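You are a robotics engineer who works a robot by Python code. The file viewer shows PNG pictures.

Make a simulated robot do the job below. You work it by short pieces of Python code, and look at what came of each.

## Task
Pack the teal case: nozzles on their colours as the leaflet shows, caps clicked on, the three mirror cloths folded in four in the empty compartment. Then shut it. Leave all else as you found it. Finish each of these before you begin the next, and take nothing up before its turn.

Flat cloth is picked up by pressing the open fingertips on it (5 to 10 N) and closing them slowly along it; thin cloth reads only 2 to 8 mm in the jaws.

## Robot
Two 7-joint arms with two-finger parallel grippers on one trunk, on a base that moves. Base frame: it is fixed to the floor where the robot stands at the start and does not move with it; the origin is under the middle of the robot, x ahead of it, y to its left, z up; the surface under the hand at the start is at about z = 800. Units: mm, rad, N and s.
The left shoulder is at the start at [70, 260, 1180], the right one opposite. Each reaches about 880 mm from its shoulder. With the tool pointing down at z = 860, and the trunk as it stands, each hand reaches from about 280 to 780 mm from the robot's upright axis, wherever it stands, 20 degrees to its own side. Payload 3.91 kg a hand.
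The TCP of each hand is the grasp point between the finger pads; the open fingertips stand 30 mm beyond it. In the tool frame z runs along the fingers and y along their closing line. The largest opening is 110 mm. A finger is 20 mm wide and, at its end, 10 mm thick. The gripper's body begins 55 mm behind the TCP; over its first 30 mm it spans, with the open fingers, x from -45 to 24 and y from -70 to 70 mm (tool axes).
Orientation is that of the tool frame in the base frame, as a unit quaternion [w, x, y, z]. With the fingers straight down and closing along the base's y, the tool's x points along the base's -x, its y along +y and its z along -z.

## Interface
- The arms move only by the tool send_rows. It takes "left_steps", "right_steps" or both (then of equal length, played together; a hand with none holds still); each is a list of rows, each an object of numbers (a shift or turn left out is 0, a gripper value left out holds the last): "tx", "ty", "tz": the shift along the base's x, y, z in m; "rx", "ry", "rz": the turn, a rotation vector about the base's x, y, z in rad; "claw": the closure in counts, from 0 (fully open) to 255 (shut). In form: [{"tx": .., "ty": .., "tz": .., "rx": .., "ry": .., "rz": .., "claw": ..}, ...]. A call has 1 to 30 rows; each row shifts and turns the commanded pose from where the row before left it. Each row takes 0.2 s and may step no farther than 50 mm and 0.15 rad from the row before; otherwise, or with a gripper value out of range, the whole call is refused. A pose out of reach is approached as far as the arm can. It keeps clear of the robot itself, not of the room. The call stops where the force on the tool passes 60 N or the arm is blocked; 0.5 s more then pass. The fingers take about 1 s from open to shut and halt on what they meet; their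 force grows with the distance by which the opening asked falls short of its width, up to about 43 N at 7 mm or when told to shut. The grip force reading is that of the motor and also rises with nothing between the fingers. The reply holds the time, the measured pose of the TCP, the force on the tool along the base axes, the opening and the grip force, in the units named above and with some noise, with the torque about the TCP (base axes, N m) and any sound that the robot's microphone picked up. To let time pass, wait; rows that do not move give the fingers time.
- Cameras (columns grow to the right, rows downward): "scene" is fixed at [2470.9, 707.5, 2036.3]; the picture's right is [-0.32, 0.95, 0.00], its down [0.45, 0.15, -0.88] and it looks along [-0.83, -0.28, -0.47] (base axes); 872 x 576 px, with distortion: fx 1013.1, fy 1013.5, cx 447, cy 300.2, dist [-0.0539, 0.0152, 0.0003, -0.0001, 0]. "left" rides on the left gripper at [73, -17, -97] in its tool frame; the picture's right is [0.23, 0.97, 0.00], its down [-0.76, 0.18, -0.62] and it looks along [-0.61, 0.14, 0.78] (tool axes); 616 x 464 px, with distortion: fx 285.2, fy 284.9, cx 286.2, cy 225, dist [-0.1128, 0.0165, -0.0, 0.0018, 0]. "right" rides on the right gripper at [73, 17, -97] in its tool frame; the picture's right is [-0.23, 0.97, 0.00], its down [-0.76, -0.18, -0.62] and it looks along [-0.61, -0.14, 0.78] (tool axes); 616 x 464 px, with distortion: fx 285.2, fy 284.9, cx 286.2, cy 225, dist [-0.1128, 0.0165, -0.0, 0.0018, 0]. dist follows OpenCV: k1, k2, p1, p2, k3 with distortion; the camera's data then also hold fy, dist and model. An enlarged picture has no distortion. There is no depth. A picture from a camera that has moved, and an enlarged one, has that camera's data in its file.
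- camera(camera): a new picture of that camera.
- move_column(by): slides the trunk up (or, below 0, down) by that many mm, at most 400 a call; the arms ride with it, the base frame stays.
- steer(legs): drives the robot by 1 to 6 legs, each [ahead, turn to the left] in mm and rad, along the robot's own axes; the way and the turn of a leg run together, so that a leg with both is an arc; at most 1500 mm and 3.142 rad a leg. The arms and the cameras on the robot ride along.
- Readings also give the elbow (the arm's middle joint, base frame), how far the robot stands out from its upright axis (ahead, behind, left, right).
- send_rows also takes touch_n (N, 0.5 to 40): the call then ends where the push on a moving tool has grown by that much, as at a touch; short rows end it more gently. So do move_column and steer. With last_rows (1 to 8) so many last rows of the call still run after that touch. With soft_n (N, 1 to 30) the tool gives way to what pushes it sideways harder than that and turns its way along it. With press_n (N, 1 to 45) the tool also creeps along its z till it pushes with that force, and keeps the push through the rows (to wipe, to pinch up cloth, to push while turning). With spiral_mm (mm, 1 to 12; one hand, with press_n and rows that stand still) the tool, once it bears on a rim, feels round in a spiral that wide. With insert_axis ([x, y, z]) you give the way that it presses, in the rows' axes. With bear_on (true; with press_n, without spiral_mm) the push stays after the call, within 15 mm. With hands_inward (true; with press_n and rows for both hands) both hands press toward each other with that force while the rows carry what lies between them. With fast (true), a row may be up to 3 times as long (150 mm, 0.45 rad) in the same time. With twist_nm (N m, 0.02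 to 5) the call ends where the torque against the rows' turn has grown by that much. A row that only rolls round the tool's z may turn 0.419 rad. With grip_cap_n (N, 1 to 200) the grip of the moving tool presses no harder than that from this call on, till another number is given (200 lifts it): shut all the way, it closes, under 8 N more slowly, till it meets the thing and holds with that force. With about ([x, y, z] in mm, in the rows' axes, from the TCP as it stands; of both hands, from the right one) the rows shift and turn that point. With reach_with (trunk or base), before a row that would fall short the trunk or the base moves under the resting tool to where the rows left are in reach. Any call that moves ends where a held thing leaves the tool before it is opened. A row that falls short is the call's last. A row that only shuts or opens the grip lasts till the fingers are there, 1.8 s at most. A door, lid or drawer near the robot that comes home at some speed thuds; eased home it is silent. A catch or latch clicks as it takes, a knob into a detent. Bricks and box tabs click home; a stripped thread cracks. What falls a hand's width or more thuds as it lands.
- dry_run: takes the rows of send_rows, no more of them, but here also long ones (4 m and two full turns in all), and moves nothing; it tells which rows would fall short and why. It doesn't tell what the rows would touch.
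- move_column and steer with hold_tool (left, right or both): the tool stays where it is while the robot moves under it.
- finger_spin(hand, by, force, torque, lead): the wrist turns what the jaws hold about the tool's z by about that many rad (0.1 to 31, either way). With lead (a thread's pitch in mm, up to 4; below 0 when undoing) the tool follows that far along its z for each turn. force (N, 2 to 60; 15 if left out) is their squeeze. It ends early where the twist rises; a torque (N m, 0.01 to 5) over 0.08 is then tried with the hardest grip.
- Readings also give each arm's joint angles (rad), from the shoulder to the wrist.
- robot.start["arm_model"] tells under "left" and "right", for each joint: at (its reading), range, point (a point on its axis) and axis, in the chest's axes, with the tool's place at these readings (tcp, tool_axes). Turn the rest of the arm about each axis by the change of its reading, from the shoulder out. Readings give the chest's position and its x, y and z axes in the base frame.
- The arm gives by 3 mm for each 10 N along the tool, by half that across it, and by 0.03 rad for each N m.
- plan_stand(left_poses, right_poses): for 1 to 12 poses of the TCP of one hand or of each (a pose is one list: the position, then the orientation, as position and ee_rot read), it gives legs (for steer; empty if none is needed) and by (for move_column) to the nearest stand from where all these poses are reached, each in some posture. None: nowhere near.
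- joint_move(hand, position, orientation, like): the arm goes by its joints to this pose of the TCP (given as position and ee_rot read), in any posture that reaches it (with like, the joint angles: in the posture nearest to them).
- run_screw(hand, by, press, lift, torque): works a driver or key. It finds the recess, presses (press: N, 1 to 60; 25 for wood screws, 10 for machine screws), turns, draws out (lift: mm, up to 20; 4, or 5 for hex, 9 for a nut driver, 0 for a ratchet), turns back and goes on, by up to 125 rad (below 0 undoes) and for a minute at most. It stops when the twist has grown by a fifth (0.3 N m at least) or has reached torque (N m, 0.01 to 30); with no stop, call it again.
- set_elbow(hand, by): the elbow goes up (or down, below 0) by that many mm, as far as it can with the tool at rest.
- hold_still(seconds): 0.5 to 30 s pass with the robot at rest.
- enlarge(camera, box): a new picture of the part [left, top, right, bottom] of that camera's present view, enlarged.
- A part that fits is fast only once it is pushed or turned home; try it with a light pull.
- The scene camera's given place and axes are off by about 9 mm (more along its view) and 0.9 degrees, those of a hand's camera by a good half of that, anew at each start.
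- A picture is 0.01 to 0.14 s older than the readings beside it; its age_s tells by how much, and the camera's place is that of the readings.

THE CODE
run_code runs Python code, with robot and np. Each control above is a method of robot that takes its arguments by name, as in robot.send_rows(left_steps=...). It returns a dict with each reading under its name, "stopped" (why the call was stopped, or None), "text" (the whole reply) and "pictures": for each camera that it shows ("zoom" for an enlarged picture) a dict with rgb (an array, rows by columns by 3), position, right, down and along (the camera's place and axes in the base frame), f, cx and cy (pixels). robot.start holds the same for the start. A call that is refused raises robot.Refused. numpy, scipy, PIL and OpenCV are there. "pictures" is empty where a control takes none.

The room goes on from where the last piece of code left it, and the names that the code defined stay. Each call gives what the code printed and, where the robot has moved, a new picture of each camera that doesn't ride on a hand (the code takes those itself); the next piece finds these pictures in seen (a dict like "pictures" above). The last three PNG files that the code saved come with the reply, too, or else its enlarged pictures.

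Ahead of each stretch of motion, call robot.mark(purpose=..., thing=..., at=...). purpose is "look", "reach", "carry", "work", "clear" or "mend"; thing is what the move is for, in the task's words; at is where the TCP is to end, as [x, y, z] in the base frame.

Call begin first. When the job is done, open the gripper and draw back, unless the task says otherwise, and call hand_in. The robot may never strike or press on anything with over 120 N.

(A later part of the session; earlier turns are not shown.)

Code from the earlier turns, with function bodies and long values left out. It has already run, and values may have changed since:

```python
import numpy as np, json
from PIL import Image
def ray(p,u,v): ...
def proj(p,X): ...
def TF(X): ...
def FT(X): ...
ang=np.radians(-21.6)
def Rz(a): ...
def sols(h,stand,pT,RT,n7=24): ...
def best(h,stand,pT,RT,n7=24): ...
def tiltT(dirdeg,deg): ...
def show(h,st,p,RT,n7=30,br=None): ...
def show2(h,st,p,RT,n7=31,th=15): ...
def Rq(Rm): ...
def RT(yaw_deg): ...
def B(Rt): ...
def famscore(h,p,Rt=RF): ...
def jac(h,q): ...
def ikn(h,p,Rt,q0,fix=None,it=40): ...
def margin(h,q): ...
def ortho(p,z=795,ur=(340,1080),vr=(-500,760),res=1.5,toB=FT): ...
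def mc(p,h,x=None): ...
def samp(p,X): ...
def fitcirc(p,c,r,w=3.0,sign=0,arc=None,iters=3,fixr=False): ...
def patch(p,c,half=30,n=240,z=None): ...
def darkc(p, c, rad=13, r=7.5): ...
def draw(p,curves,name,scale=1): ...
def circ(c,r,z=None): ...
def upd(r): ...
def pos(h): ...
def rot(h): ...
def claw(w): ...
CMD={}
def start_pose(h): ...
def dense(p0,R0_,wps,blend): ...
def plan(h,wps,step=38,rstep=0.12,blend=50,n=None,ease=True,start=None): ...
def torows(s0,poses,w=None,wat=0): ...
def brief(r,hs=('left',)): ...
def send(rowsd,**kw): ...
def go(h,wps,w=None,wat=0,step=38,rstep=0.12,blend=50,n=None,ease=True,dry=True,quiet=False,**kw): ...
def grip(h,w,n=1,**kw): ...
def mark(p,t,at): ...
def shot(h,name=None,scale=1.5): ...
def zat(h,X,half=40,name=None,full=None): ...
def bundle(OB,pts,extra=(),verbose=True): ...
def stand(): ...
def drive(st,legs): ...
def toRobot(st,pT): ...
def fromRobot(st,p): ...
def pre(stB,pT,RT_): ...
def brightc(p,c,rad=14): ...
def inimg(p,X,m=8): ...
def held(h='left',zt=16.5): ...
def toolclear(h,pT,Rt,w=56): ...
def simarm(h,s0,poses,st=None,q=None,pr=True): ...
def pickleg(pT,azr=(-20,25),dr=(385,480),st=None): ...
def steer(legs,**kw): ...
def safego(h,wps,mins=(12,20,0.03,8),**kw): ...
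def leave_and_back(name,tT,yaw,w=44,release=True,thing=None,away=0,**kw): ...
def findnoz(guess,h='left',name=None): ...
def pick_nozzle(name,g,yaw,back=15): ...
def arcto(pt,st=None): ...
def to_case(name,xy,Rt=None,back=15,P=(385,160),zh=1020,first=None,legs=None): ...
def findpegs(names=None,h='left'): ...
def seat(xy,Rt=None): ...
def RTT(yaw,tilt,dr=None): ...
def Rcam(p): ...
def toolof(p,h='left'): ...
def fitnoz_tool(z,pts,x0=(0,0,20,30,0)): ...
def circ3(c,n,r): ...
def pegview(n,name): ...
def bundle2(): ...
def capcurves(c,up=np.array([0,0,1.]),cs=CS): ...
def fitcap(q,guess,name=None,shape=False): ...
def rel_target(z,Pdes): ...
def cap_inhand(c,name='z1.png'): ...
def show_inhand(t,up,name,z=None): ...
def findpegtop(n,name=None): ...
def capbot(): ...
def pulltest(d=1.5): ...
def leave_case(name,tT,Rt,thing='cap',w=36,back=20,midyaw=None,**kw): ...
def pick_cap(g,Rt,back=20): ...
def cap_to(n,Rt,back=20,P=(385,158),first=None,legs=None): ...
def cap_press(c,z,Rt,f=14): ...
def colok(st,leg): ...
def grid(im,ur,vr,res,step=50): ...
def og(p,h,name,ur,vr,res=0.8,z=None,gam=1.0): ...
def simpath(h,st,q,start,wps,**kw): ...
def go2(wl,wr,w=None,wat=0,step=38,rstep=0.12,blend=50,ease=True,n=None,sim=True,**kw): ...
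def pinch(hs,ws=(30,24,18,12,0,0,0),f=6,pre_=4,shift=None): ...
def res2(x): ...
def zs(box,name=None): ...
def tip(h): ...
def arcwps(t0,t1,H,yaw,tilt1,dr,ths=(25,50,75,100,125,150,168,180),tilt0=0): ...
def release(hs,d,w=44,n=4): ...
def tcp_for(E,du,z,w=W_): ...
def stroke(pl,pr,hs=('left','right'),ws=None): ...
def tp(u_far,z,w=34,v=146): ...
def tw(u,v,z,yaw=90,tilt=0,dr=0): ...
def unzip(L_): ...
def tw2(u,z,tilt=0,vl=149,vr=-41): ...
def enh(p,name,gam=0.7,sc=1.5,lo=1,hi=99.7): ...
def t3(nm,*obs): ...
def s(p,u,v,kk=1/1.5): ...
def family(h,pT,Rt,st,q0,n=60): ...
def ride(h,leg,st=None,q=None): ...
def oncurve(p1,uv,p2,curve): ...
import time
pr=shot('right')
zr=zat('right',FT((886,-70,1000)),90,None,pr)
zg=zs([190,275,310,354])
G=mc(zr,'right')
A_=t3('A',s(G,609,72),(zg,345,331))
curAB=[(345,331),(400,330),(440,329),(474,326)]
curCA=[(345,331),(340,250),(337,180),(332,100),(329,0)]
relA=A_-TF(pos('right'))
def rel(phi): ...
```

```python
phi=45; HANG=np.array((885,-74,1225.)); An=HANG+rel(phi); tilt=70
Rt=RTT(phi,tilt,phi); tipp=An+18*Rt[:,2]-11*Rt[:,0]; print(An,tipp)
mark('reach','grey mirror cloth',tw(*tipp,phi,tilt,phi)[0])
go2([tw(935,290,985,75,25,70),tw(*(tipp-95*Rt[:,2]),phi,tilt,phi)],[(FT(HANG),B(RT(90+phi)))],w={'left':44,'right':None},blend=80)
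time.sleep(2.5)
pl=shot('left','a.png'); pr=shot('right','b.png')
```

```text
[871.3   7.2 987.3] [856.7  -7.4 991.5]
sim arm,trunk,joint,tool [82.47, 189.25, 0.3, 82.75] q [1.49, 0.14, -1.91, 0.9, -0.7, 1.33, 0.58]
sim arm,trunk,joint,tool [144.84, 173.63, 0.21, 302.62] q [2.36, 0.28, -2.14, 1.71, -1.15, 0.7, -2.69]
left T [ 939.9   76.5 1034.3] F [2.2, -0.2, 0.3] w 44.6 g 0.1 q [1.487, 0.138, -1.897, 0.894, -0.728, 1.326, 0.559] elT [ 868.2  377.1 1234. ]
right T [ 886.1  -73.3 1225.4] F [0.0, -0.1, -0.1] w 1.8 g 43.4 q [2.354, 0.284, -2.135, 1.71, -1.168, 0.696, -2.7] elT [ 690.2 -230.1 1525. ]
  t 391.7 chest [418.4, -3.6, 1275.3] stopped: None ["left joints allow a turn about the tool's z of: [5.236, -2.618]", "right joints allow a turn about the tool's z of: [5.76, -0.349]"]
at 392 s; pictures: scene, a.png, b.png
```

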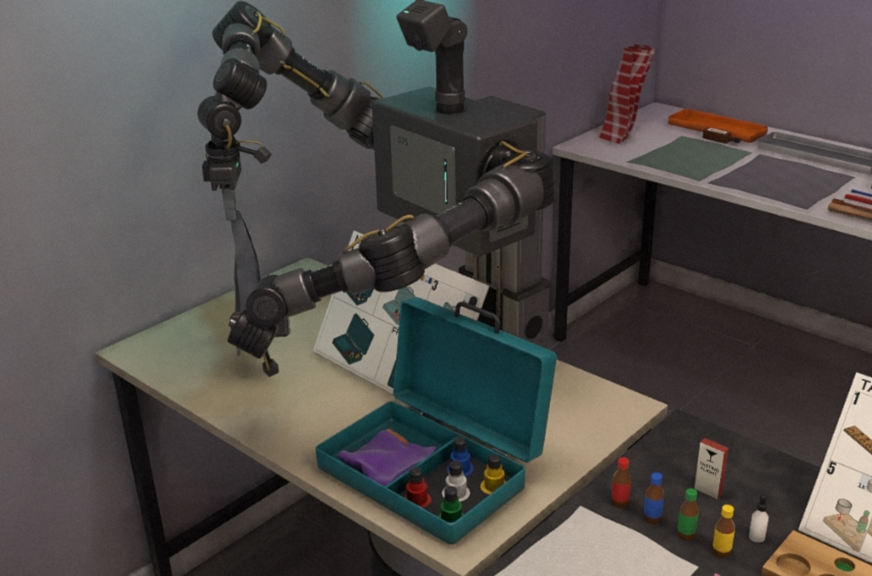

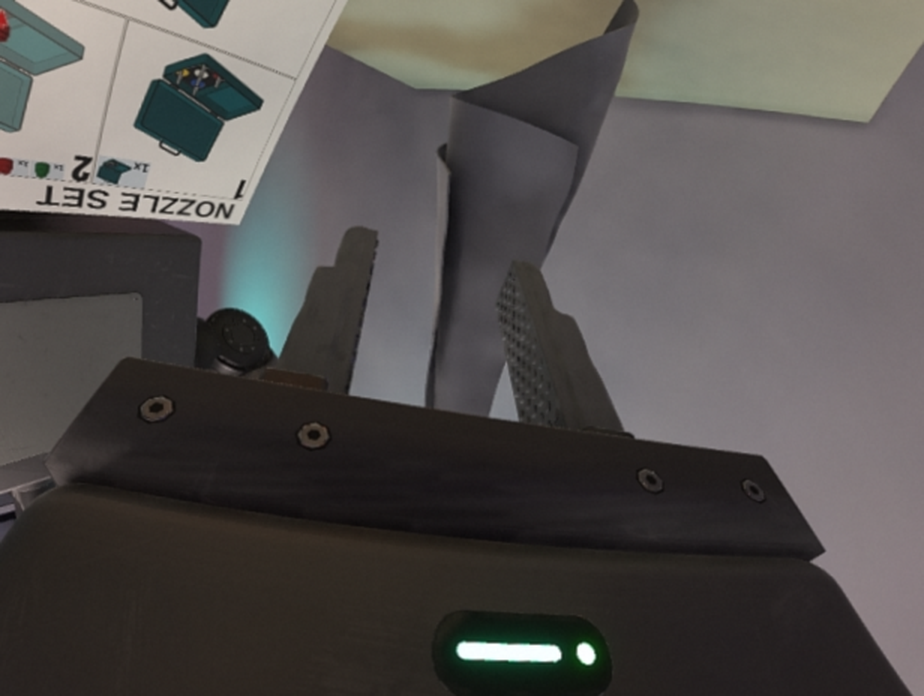

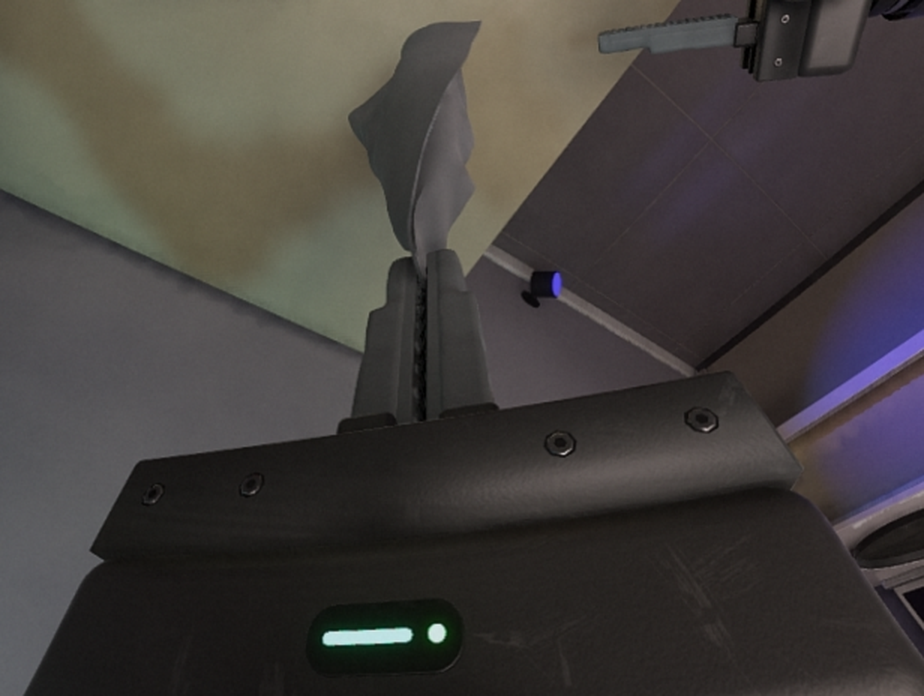

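```python
time.sleep(2)
pl=shot('left'); pr=shot('right')
zl=zat('left',FT(An+[0,0,15]),80,None,pl); zr=zat('right',FT(An),70,None,pr); enh(zl,'a.png',gam=0.8); enh(zr,'b.png',gam=0.8)
print(proj(mc(zl,'left'),FT(An))*1.5,proj(mc(zr,'right'),FT(An))*1.5)
```

```text
[[482.6 276.9]] [[460.   67.9]]
at 392 s; pictures: a.png, b.png
```

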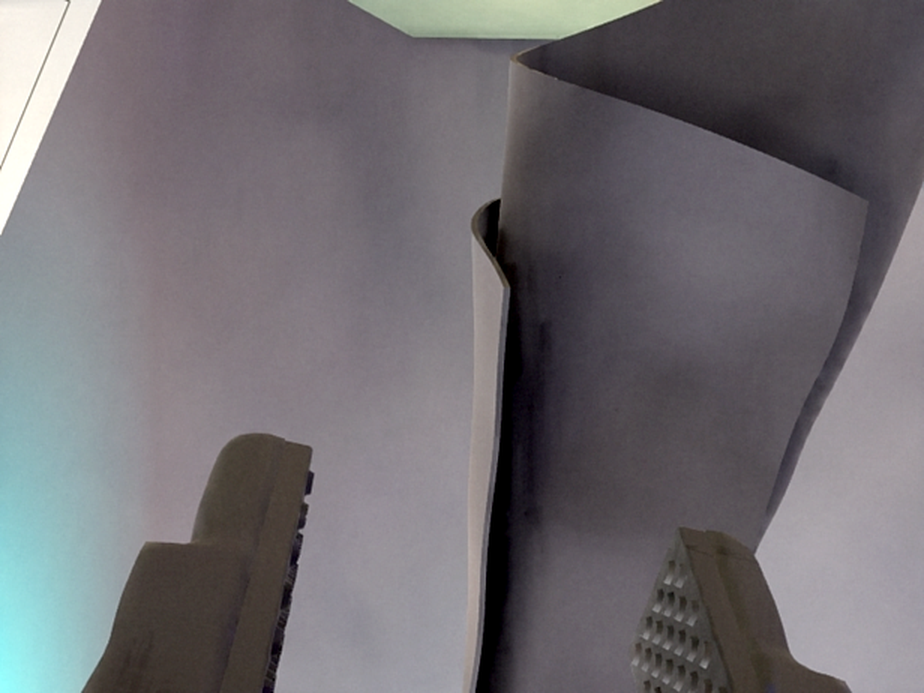

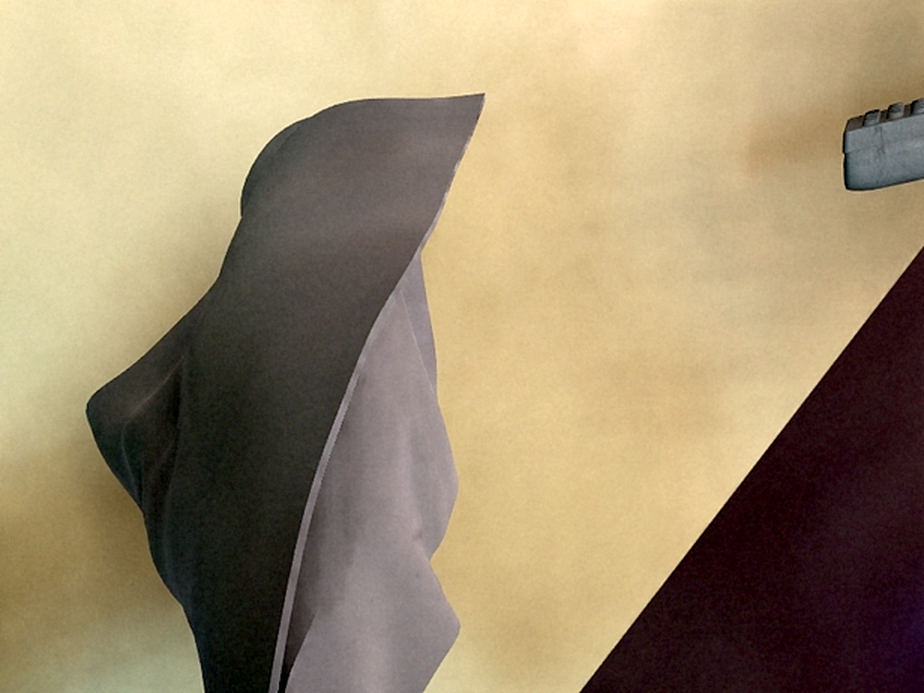

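```python
GL=mc(zl,'left'); GR=mc(zr,'right')
A2=t3('A',s(GL,508,288),s(GR,485,94))
Pl=TF(pos('left')); Rl=Rz(-ang)@rot('left')
def tl(X): return (Rl.T@(np.array(X)-Pl)).round(1)
print('A in tool',tl(A2))
cur=np.array([(508,288),(505,350),(500,420),(494,490),(487,560),(482,630),(476,692)])/1.5
for uv in ((476,122),(465,150),(443,205),(420,255)):
    X,e,_=oncurve(GR,np.array(uv)/1.5,GL,cur); print('CA',X,e,tl(X))
cur=np.array([(508,288),(490,257),(474,228),(476,214),(497,200)])/1.5
for uv in ((440,97),(400,98),(360,100)):
    X,e,_=oncurve(GR,np.array(uv)/1.5,GL,cur); print('AB',X,e,tl(X))
X=t3('Dflap',s(GL,514,58),s(GR,420,300)); 
```

```text
A [877.9   6.9 988.4] [0.7, 0.7]
A in tool [ 11.2   5.3 103.1]
CA [ 877.3    0.9 1011.1] [0.0, 0.0] [-11.7   9.1  99.7]
CA [ 876.4   -4.2 1028.5] [0.0, 0.0] [-29.5  12.   97.7]
CA [ 874.7  -13.2 1057.6] [0.0, 0.0] [-59.5  17.2  94.8]
CA [ 873.1  -20.2 1065.4] [1.9, 1.9] [-68.9  21.   97.9]
AB [870.5   1.  986.3] [0.0, 0.0] [  9.9   4.2 112.7]
AB [863.4  -3.7 983. ] [0.0, 0.0] [ 10.2   2.5 121.6]
AB [856.1  -8.6 979.7] [0.0, 0.0] [ 10.3   0.8 130.9]
Dflap [875.1 -19.5 952.6] [23.0, 23.0]
at 392 s; pictures: none, as the robot has not moved
```

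```python
tgt=Pl+Rl@np.array([-0.5,6,92])
go('left',[(FT(Pl+Rl@np.array([-0.5,6,50])),None),(FT(tgt),None)],w=24,step=24,blend=20)
zl=zat('left',FT(A2),80); enh(zl,'a.png',gam=0.8); zr=zat('right',FT(A2),70); enh(zr,'b.png',gam=0.8)
```

```text
left T [ 882.8   11.3 1002.8] F [2.1, -0.5, 0.7] w 24.5 g 0.0 q [1.375, 0.091, -1.744, 1.023, -0.744, 1.07, 0.607] elT [ 860.3  358.9 1196. ]
  t 393.8 chest [418.4, -3.9, 1275.3] stopped: None ["left joints allow a turn about the tool's z of: [4.887, -2.967]"]
at 394 s; pictures: scene, a.png, b.png
```

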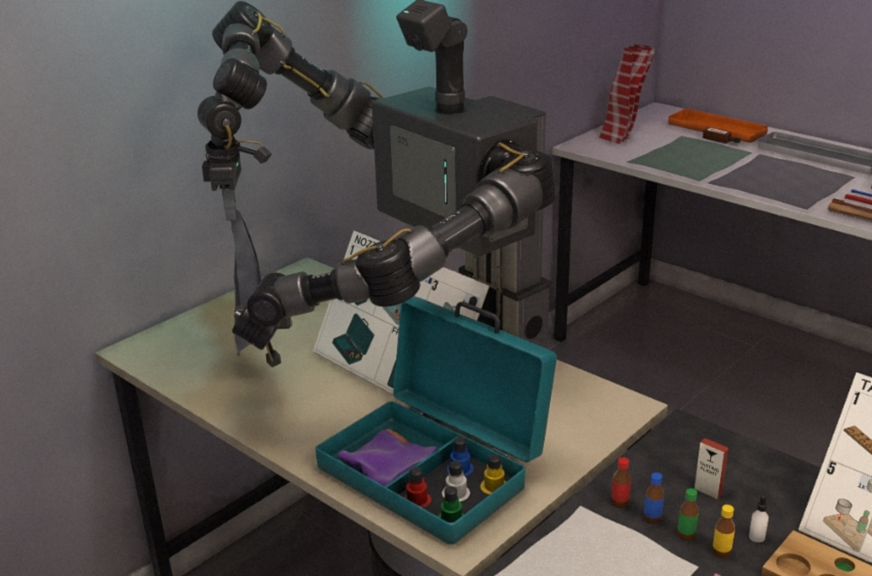

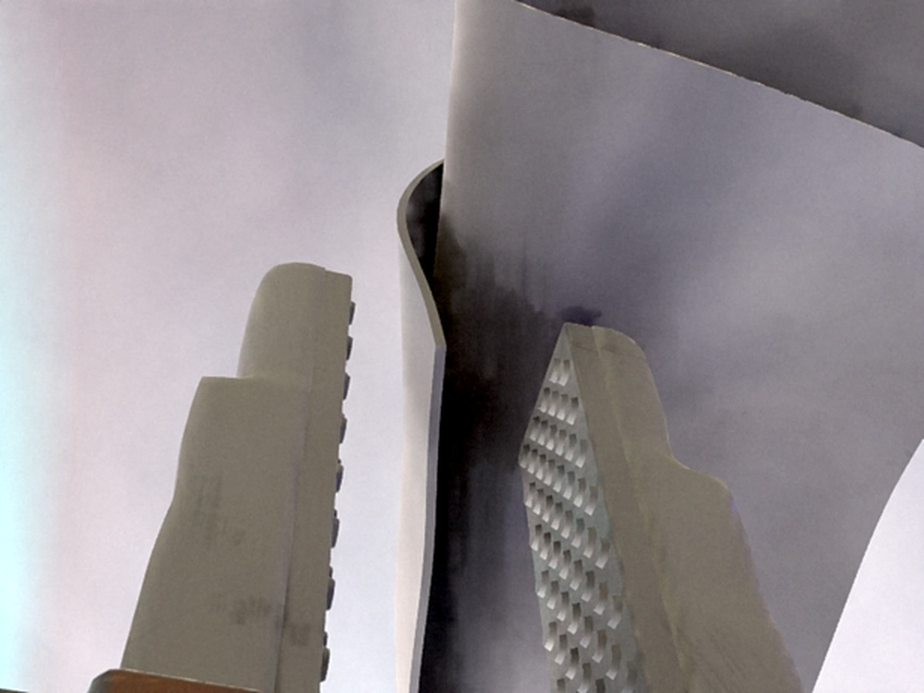

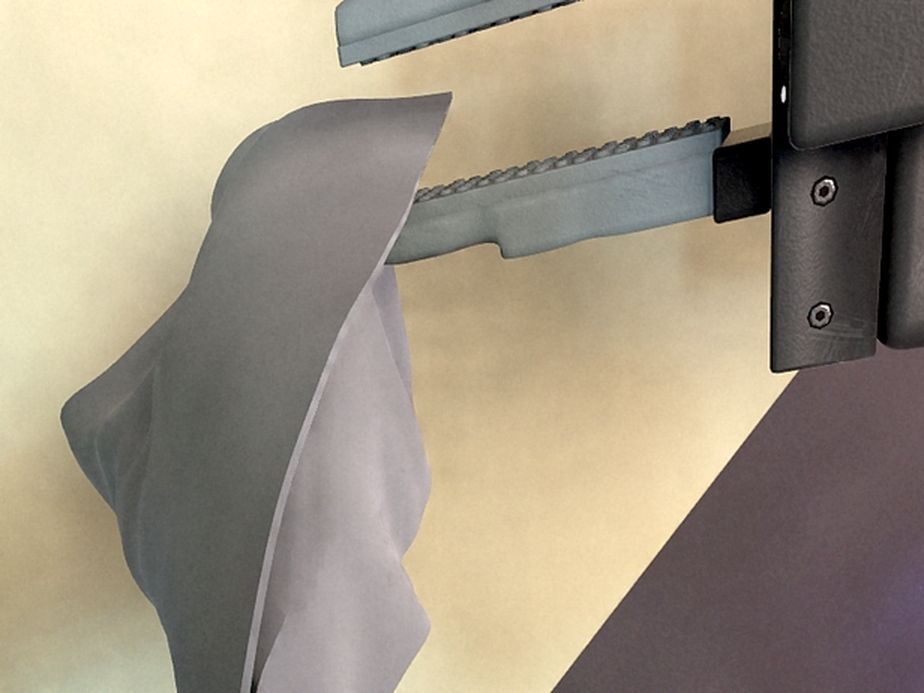

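```python
r=upd(robot.send_rows(left_steps=[dict(claw=claw(0))]*2)); brief(r,('left',)); CMD.clear()
def gdist(wl,wr,blend=80,step=34):
    n=max(len(plan(h,W,step,0.12,blend,None,True)[1]) for h,W in (('left',wl),('right',wr)))
    P={}
    for h,W in (('left',wl),('right',wr)):
        s0,ps=plan(h,W,step,0.12,blend,n,True); simarm(h,s0,ps); P[h]=np.array([TF(p+22*R_[:,2]) for p,R_,_ in ps])
    print(n,np.linalg.norm(P['left']-P['right'],axis=1).round(0)); return P
VL,VR=173,-65
wl=[tw(945,95,1020,70,35,70),tw(1045,VL,1080,90,15,180)]; wr=[tw(965,-68,1150,105,5,180),tw(1045,VR,1080,90,15,180)]
P=gdist(wl,wr)
zl=zat('left',FT(A2),80); enh(zl,'a.png',gam=0.8)
```

```text
left T [ 883.2   11.2 1002.8] F [2.2, -0.4, 0.7] w 1.8 g 43.8 q [1.375, 0.089, -1.744, 1.021, -0.744, 1.072, 0.606] elT [ 860.3  358.9 1196. ]
  t 394.9 chest [418.4, -3.9, 1275.3] stopped: None ["left joints allow a turn about the tool's z of: [4.887, -2.967]"]
sim arm,trunk,joint,tool [60.34, 178.79, 0.14, 178.59] q [1.9, 0.13, -1.89, 1.32, -1.32, 0.13, 1.31]
sim arm,trunk,joint,tool [171.4, 172.49, 0.3, 313.33] q [2.0, 0.16, -2.15, 1.3, -1.05, 0.31, -2.09]
15 [218. 214. 212. 211. 211. 211. 212. 213. 214. 215. 217. 221. 228. 234. 238.]
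at 395 s; pictures: scene, a.png
```

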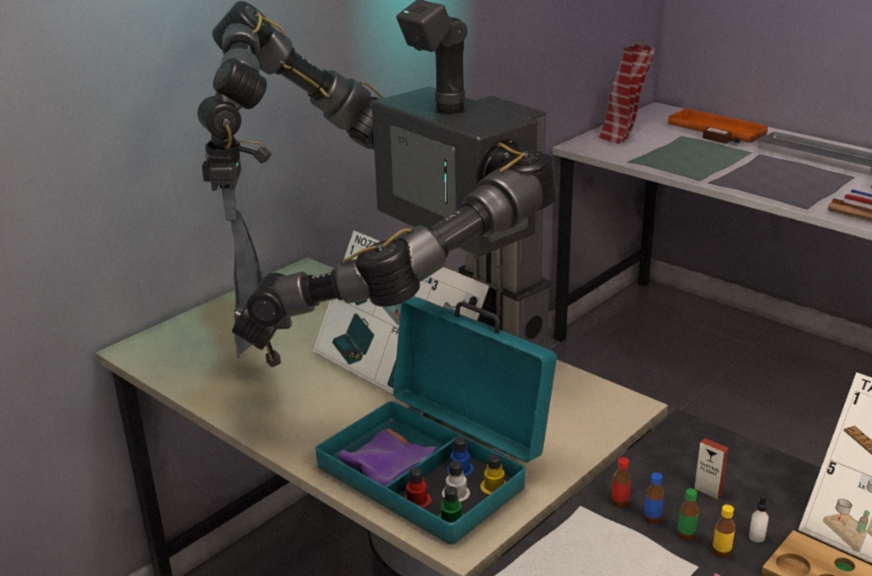

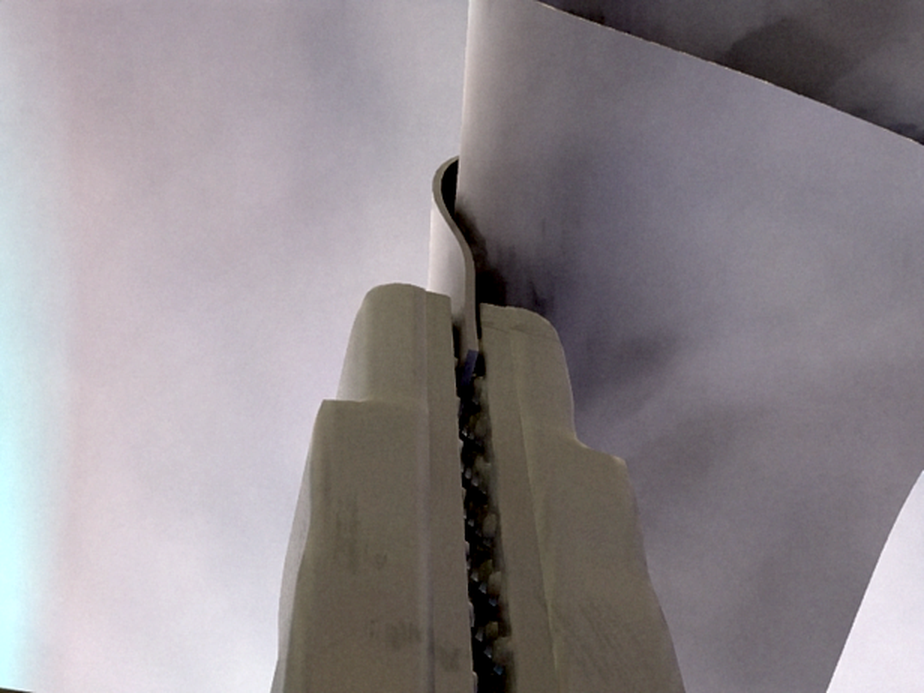

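```python
VL,VR=168,-60
wl=[tw(950,118,1078,72,32,70),tw(1045,VL,1085,90,15,180)]; wr=[tw(965,-66,1185,108,5,180),tw(1045,VR,1085,90,15,180)]
P=gdist(wl,wr); print(P['left'][:,2].round(0),P['right'][:,2].round(0))
assert np.linalg.norm(P['left']-P['right'],axis=1).max()<231
mark('work','grey mirror cloth',wl[-1][0])
go2(wl,wr,blend=80,step=30,rstep=0.1,sim=False)
time.sleep(1.5)
zg=zs([90,230,380,421],'a.png'); pl=shot('left','b.png'); pr=shot('right','c.png')
```

```text
sim arm,trunk,joint,tool [61.53, 176.42, 0.14, 181.15] q [1.92, 0.12, -1.9, 1.31, -1.31, 0.15, 1.31]
sim arm,trunk,joint,tool [172.26, 167.89, 0.28, 314.8] q [2.0, 0.15, -2.14, 1.29, -1.05, 0.32, -2.09]
15 [216. 211. 207. 204. 204. 205. 207. 209. 210. 212. 214. 217. 222. 226. 228.]
[1001. 1012. 1025. 1037. 1050. 1062. 1070. 1076. 1082. 1086. 1088. 1089. 1091. 1092. 1093.] [1202. 1201. 1200. 1198. 1196. 1193. 1187. 1180. 1168. 1154. 1139. 1124. 1109. 1098. 1093.]
left T [1037.9  167.8 1113.6] F [-0.4, -0.5, -0.4] w 1.8 g 43.1 q [1.953, 0.106, -1.977, 1.323, -1.246, 0.204, 1.339] elT [ 846.8  368.6 1407. ]
right T [1037.6  -59.7 1113.3] F [0.3, -0.3, 0.3] w 1.8 g 42.8 q [1.997, 0.157, -2.136, 1.292, -1.058, 0.312, -2.087] elT [ 772.9 -191.9 1418. ]
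  t 398.9 chest [418.3, -4.2, 1276.7] stopped: None ["left joints allow a turn about the tool's z of: [4.538, -1.745]", "right joints allow a turn about the tool's z of: [5.236, -1.047]"]
at 400 s; pictures: scene, a.png, b.png, c.png
```

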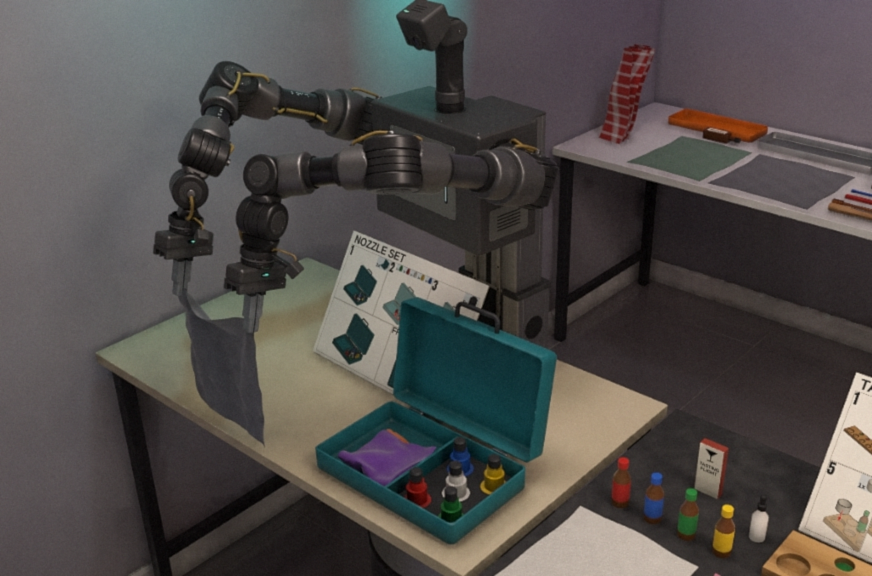

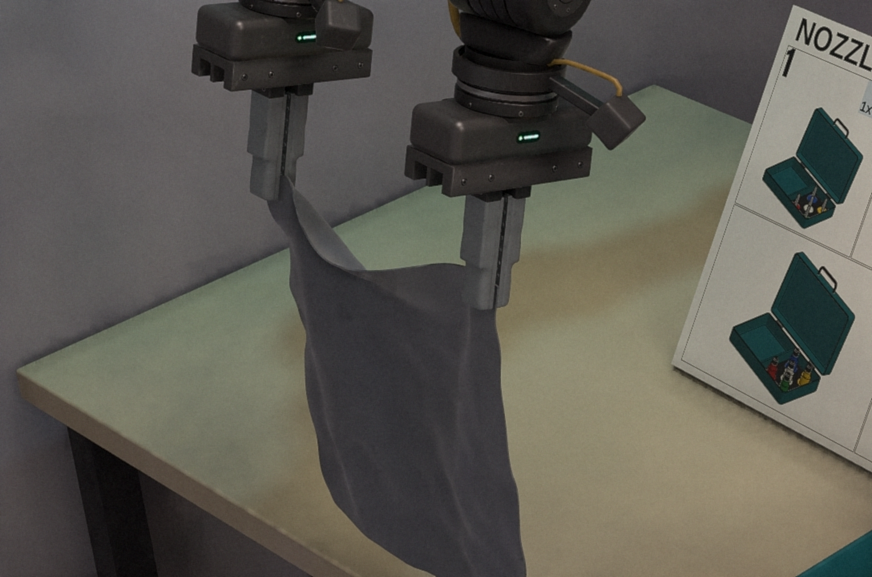

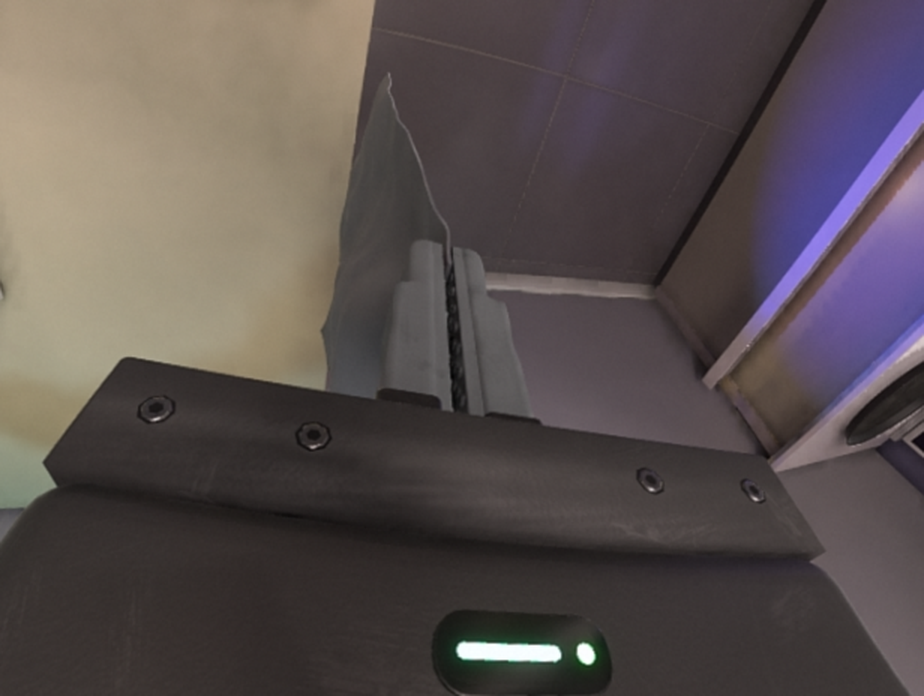

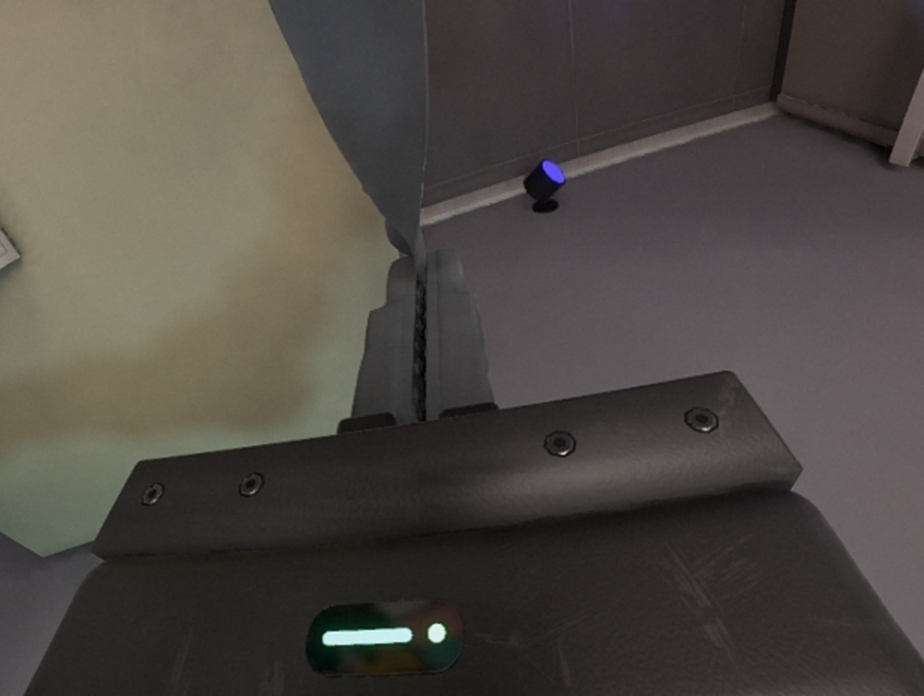

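```python
time.sleep(1)
zg=zs([80,270,360,455]); enh(zg,'a.png',gam=0.7,sc=1)
zg2=zs([160,275,280,354]); enh(zg2,'b.png',gam=0.7,sc=1)
```

```text
at 400 s; pictures: a.png, b.png
```

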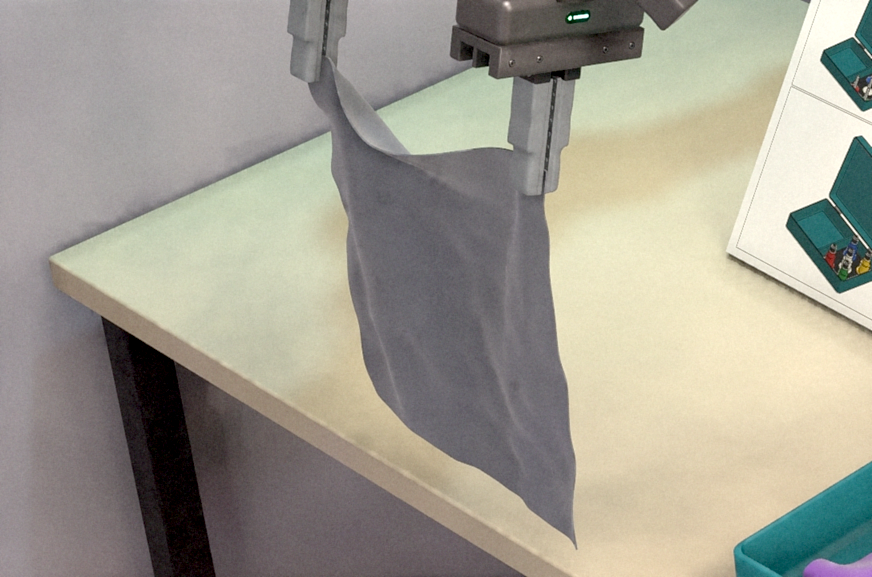

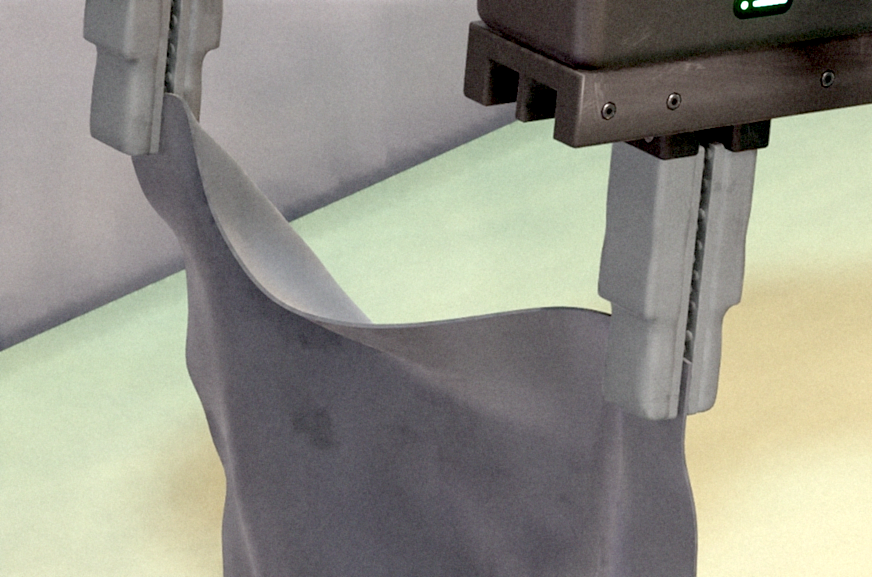

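```python
def bpu(p,uv,u0):
    o,d=ray(p,*uv); o=TF(o); d=Rz(-ang)@d; return (o+d*(u0-o[0])/d[0]).round(0)
print('B',bpu(zg,(577,548),1045),'D?',bpu(zg,(375,392),1045),bpu(zg,(402,424),1045))
VL,VR=168,-75
path=[(1066,1068,21),(1070,1036,24),(1040,1012,24),(930,908,18),(842,826,11),(782,809,6)]
wl=[tw(u,VL,z,90,t,180) for u,z,t in path]; wr=[tw(u,VR,z,90,t,180) for u,z,t in path]
P=gdist(wl,wr,blend=30,step=26)
rows={h:torows(*plan(h,W,26,0.12,30,len(P['left']))) for h,W in (('left',wl),('right',wr))}
print(robot.dry_run(left_steps=rows['left'],right_steps=rows['right'])['text'])
```

```text
B [1045.  164.  813.] D? [1045.  -48.  845.] [1045.  -20.  830.]
sim arm,trunk,joint,tool [56.65, 175.16, 0.25, 13.63] q [1.44, 0.04, -2.11, 1.93, -1.14, -0.4, 1.98]
sim arm,trunk,joint,tool [123.95, 180.07, 0.28, 26.17] q [1.55, 0.33, -2.29, 2.02, -0.89, -0.42, -1.68]
18 [235. 242. 243. 243. 243. 243. 243. 243. 243. 243. 243. 243. 243. 243. 243. 243. 243. 243.]
every row is in reach
at 400 s; pictures: scene
```

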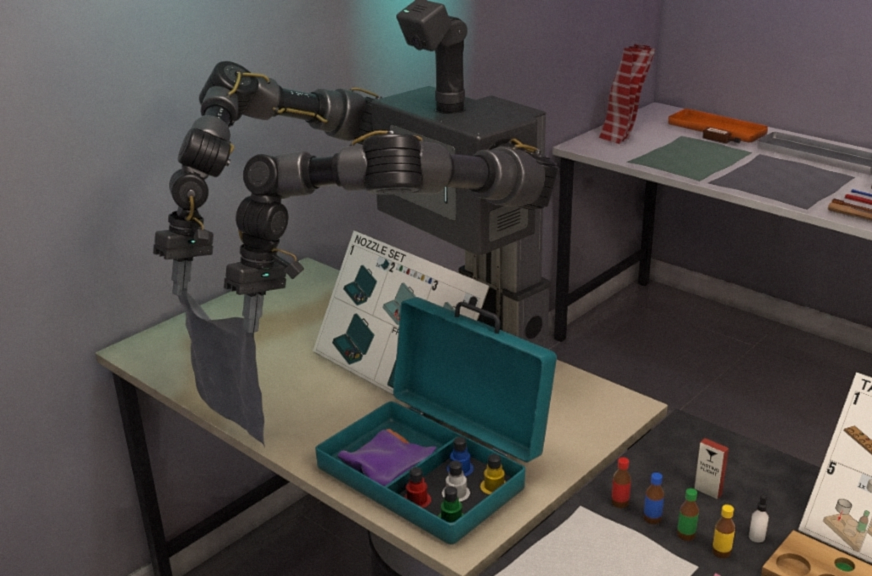

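```python
VL,VR=163,-80
path=[(1074,1082,21),(1077,1042,25),(1040,1014,24),(960,936,19)]
wl=[tw(u,VL,z,90,t,180) for u,z,t in path]; wr=[tw(u,VR,z,90,t,180) for u,z,t in path]
mark('work','grey mirror cloth',tw(782,VL,809,90,6,180)[0])
go2(wl,wr,blend=25,step=22)
zg=zs([120,300,380,471],'a.png'); pl=shot('left','b.png')
```

```text
sim arm,trunk,joint,tool [143.79, 173.43, 0.24, 117.9] q [1.73, 0.12, -2.04, 1.71, -1.15, -0.24, 1.7]
sim arm,trunk,joint,tool [142.84, 178.66, 0.38, 224.49] q [1.8, 0.33, -2.19, 1.75, -0.9, -0.2, -1.88]
left T [950.4 163.2 963.9] F [0.0, -0.5, -0.2] w 1.8 g 42.9 q [1.721, 0.122, -2.026, 1.705, -1.161, -0.234, 1.691] elT [ 867.8  372.6 1319. ]
right T [950.4 -79.4 964. ] F [0.2, -0.3, 0.1] w 1.8 g 42.9 q [1.772, 0.342, -2.142, 1.744, -0.942, -0.213, -1.899] elT [ 774.6 -261.2 1333. ]
  t 402.8 chest [418.5, -3.6, 1276.3] stopped: None ["left joints allow a turn about the tool's z of: [4.887, -1.396]", "right joints allow a turn about the tool's z of: [5.061, -1.222]"]
at 403 s; pictures: scene, a.png, b.png
```

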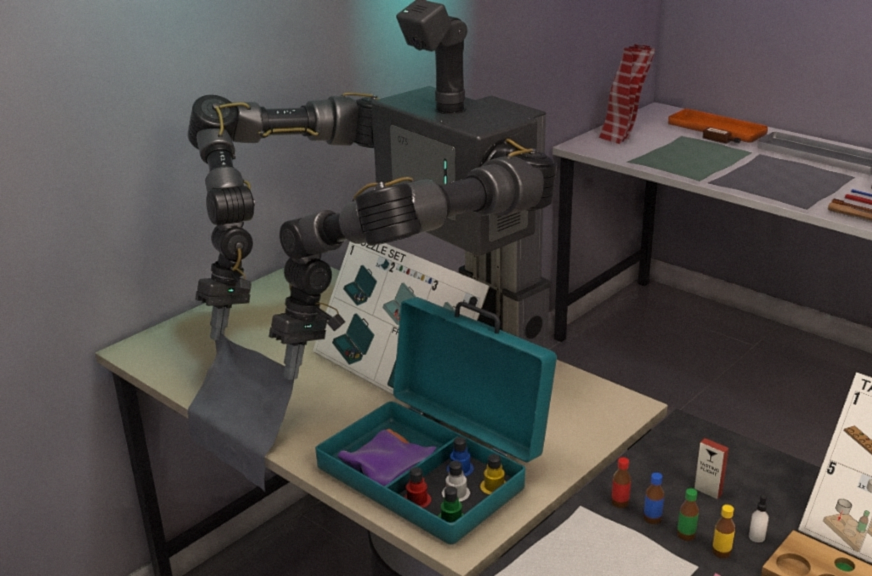

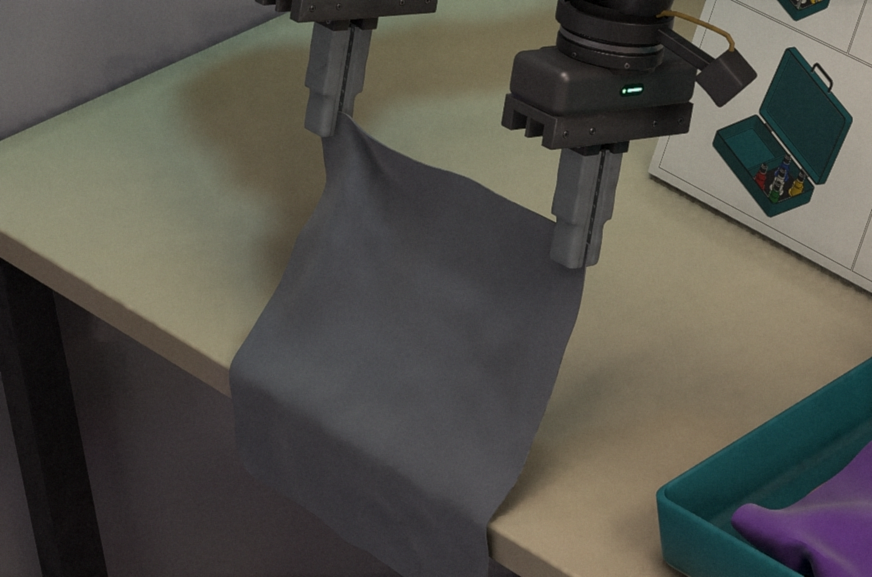

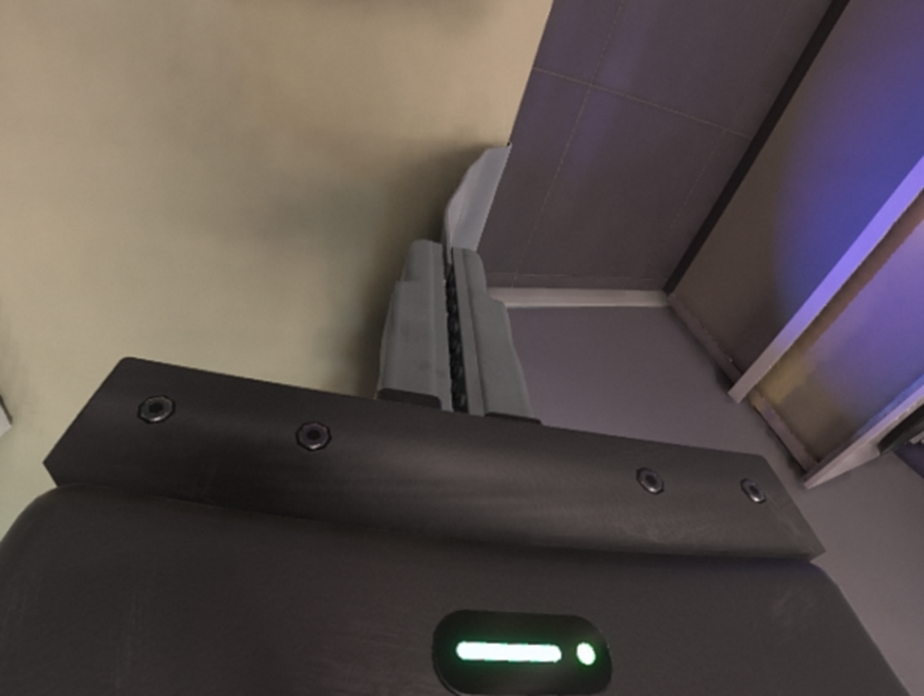

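```python
path=[(870,850,12),(815,818,8),(784,809,6)]
wl=[tw(u,VL,z,90,t,180) for u,z,t in path]; wr=[tw(u,VR,z,90,t,180) for u,z,t in path]
go2(wl,wr,blend=30,step=24)
zg=zs([190,320,380,445],'a.png'); og(zg,None,'b.png',(720,1070),(-130,230),res=0.55,gam=0.7); pr=shot('right','c.png')
```

```text
sim arm,trunk,joint,tool [59.74, 178.22, 0.31, 15.54] q [1.44, 0.04, -2.1, 1.91, -1.15, -0.39, 1.98]
sim arm,trunk,joint,tool [126.59, 208.29, 0.32, 30.46] q [1.53, 0.37, -2.25, 2.01, -0.93, -0.42, -1.71]
left T [780.8 162.9 838.5] F [0.6, 0.2, 1.8] w 1.8 g 43.3 q [1.449, 0.037, -2.108, 1.918, -1.133, -0.389, 1.976] elT [ 861.5  342.2 1213. ]
right T [781.2 -79.5 838.8] F [0.1, 0.0, 0.1] w 1.8 g 43.4 q [1.491, 0.394, -2.176, 2.009, -0.991, -0.422, -1.728] elT [ 767.1 -280.3 1229. ]
  t 406.4 chest [418.2, -4.0, 1275.0] stopped: None ["left joints allow a turn about the tool's z of: [5.061, -1.047]", "right joints allow a turn about the tool's z of: [4.712, -1.396]"]
at 407 s; pictures: scene, a.png, b.png, c.png
```

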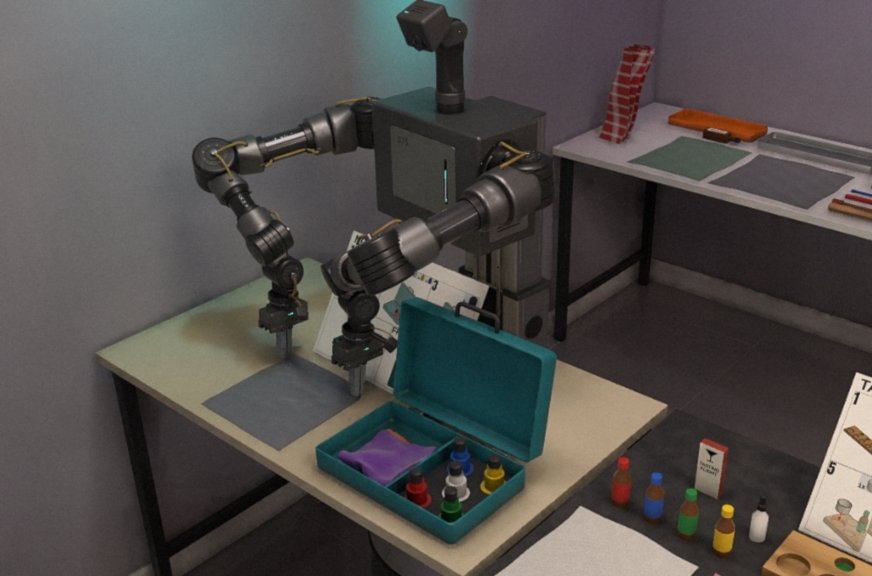

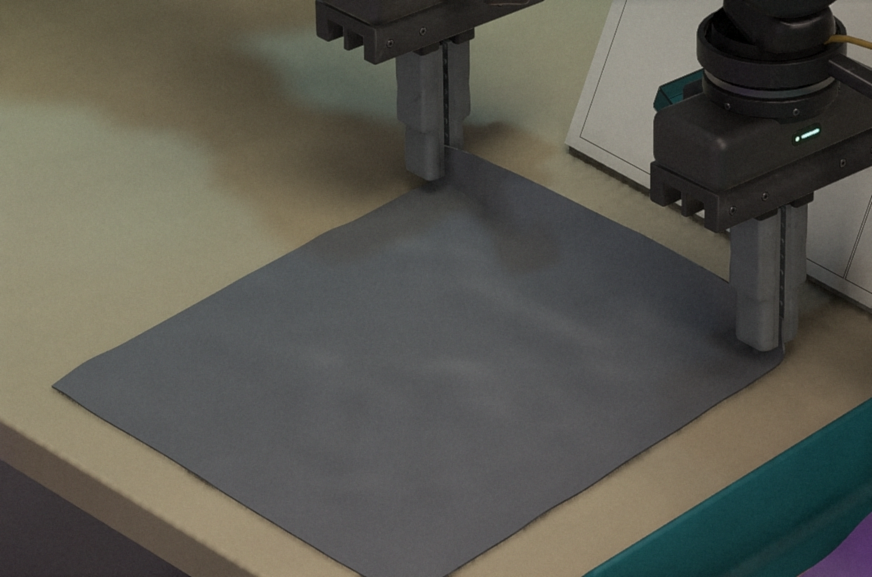

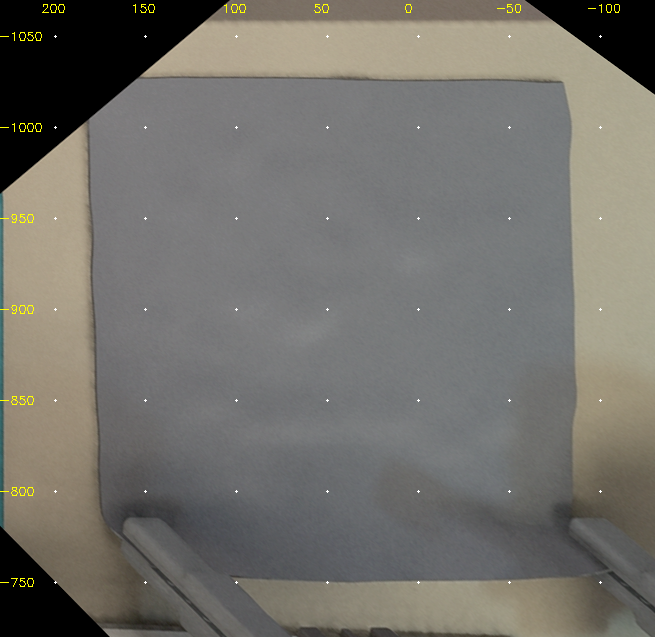

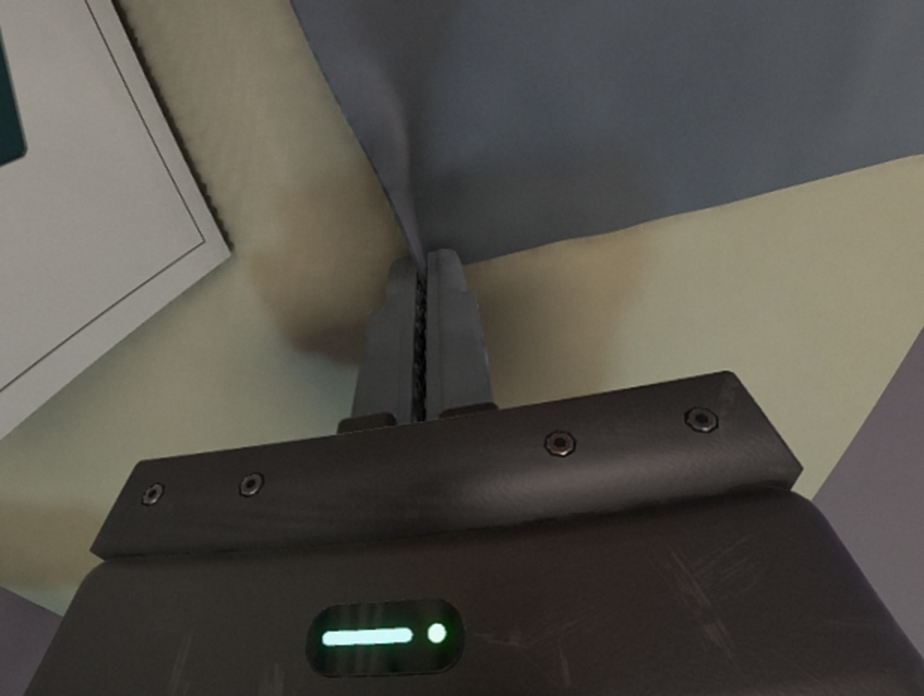

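```python
mark('clear','grey mirror cloth',tw(891,139,850,90,0)[0])
go2([tw(775,VL,808,90,2,180)],[tw(775,VR,808,90,2,180)],w=24,n=4,ease=False)
wl=[tw(765,VL,806,90,0),tw(767,VL-2,840,90,0),tw(830,148,862,90,0),tw(891,139,850,90,0)]
wr=[tw(765,VR,806,90,0),tw(767,VR+2,840,90,0),tw(830,-58,862,90,0),tw(891,-45,850,90,0)]
go2(wl,wr,w=44,wat=2.0,blend=14,step=26)
zg=zs([190,320,380,450],'a.png'); og(zg,None,'b.png',(720,1070),(-130,230),res=0.55,gam=0.7); pr=shot('right'); pl=shot('left')
a=og(pl,'left',None,(720,1070),(-130,230),res=0.7,gam=0.7); b=og(pr,'right',None,(720,1070),(-130,230),res=0.7,gam=0.7); Image.fromarray(np.hstack([a,b])).save('c.png')
```

```text
sim arm,trunk,joint,tool [59.14, 178.75, 0.33, 8.93] q [1.44, 0.05, -2.09, 1.9, -1.12, -0.32, 1.94]
sim arm,trunk,joint,tool [119.64, 212.77, 0.39, 25.45] q [1.49, 0.39, -2.17, 1.99, -1.0, -0.35, -1.73]
left T [773.8 162.5 838. ] F [0.1, -0.3, -0.2] w 23.8 g 0.0 q [1.44, 0.054, -2.089, 1.904, -1.117, -0.325, 1.937] elT [ 862.1  348.9 1210. ]
right T [774.2 -80.2 837.5] F [0.2, -0.2, 0.2] w 23.8 g 0.1 q [1.491, 0.393, -2.171, 1.988, -1.002, -0.344, -1.74] elT [ 768.  -279.9 1229. ]
  t 407.8 chest [418.2, -4.0, 1275.0] stopped: None ["left joints allow a turn about the tool's z of: [5.061, -1.047]", "right joints allow a turn about the tool's z of: [4.712, -1.222]"]
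sim arm,trunk,joint,tool [59.21, 180.12, 0.32, 2.5] q [1.55, 0.05, -2.04, 1.53, -1.1, -0.0, 1.6]
sim arm,trunk,joint,tool [119.7, 199.64, 0.4, 21.0] q [1.59, 0.23, -2.11, 1.58, -1.04, 0.01, -1.91]
left T [891.6 139.4 880.3] F [-0.3, -0.7, -0.7] w 43.9 g 0.0 q [1.545, 0.056, -2.046, 1.522, -1.087, 0.002, 1.588] elT [ 866.6  348.5 1255. ]
right T [891.  -44.9 880.1] F [-0.1, -0.1, -0.4] w 43.9 g 0.1 q [1.583, 0.229, -2.119, 1.576, -1.025, 0.012, -1.92] elT [ 793.3 -221.5 1268. ]
  t 410.1 chest [418.5, -3.7, 1278.9] stopped: None ["left joints allow a turn about the tool's z of: [4.887, -1.571]", "right joints allow a turn about the tool's z of: [5.061, -1.222]"]
at 410 s; pictures: scene, a.png, b.png, c.png
```

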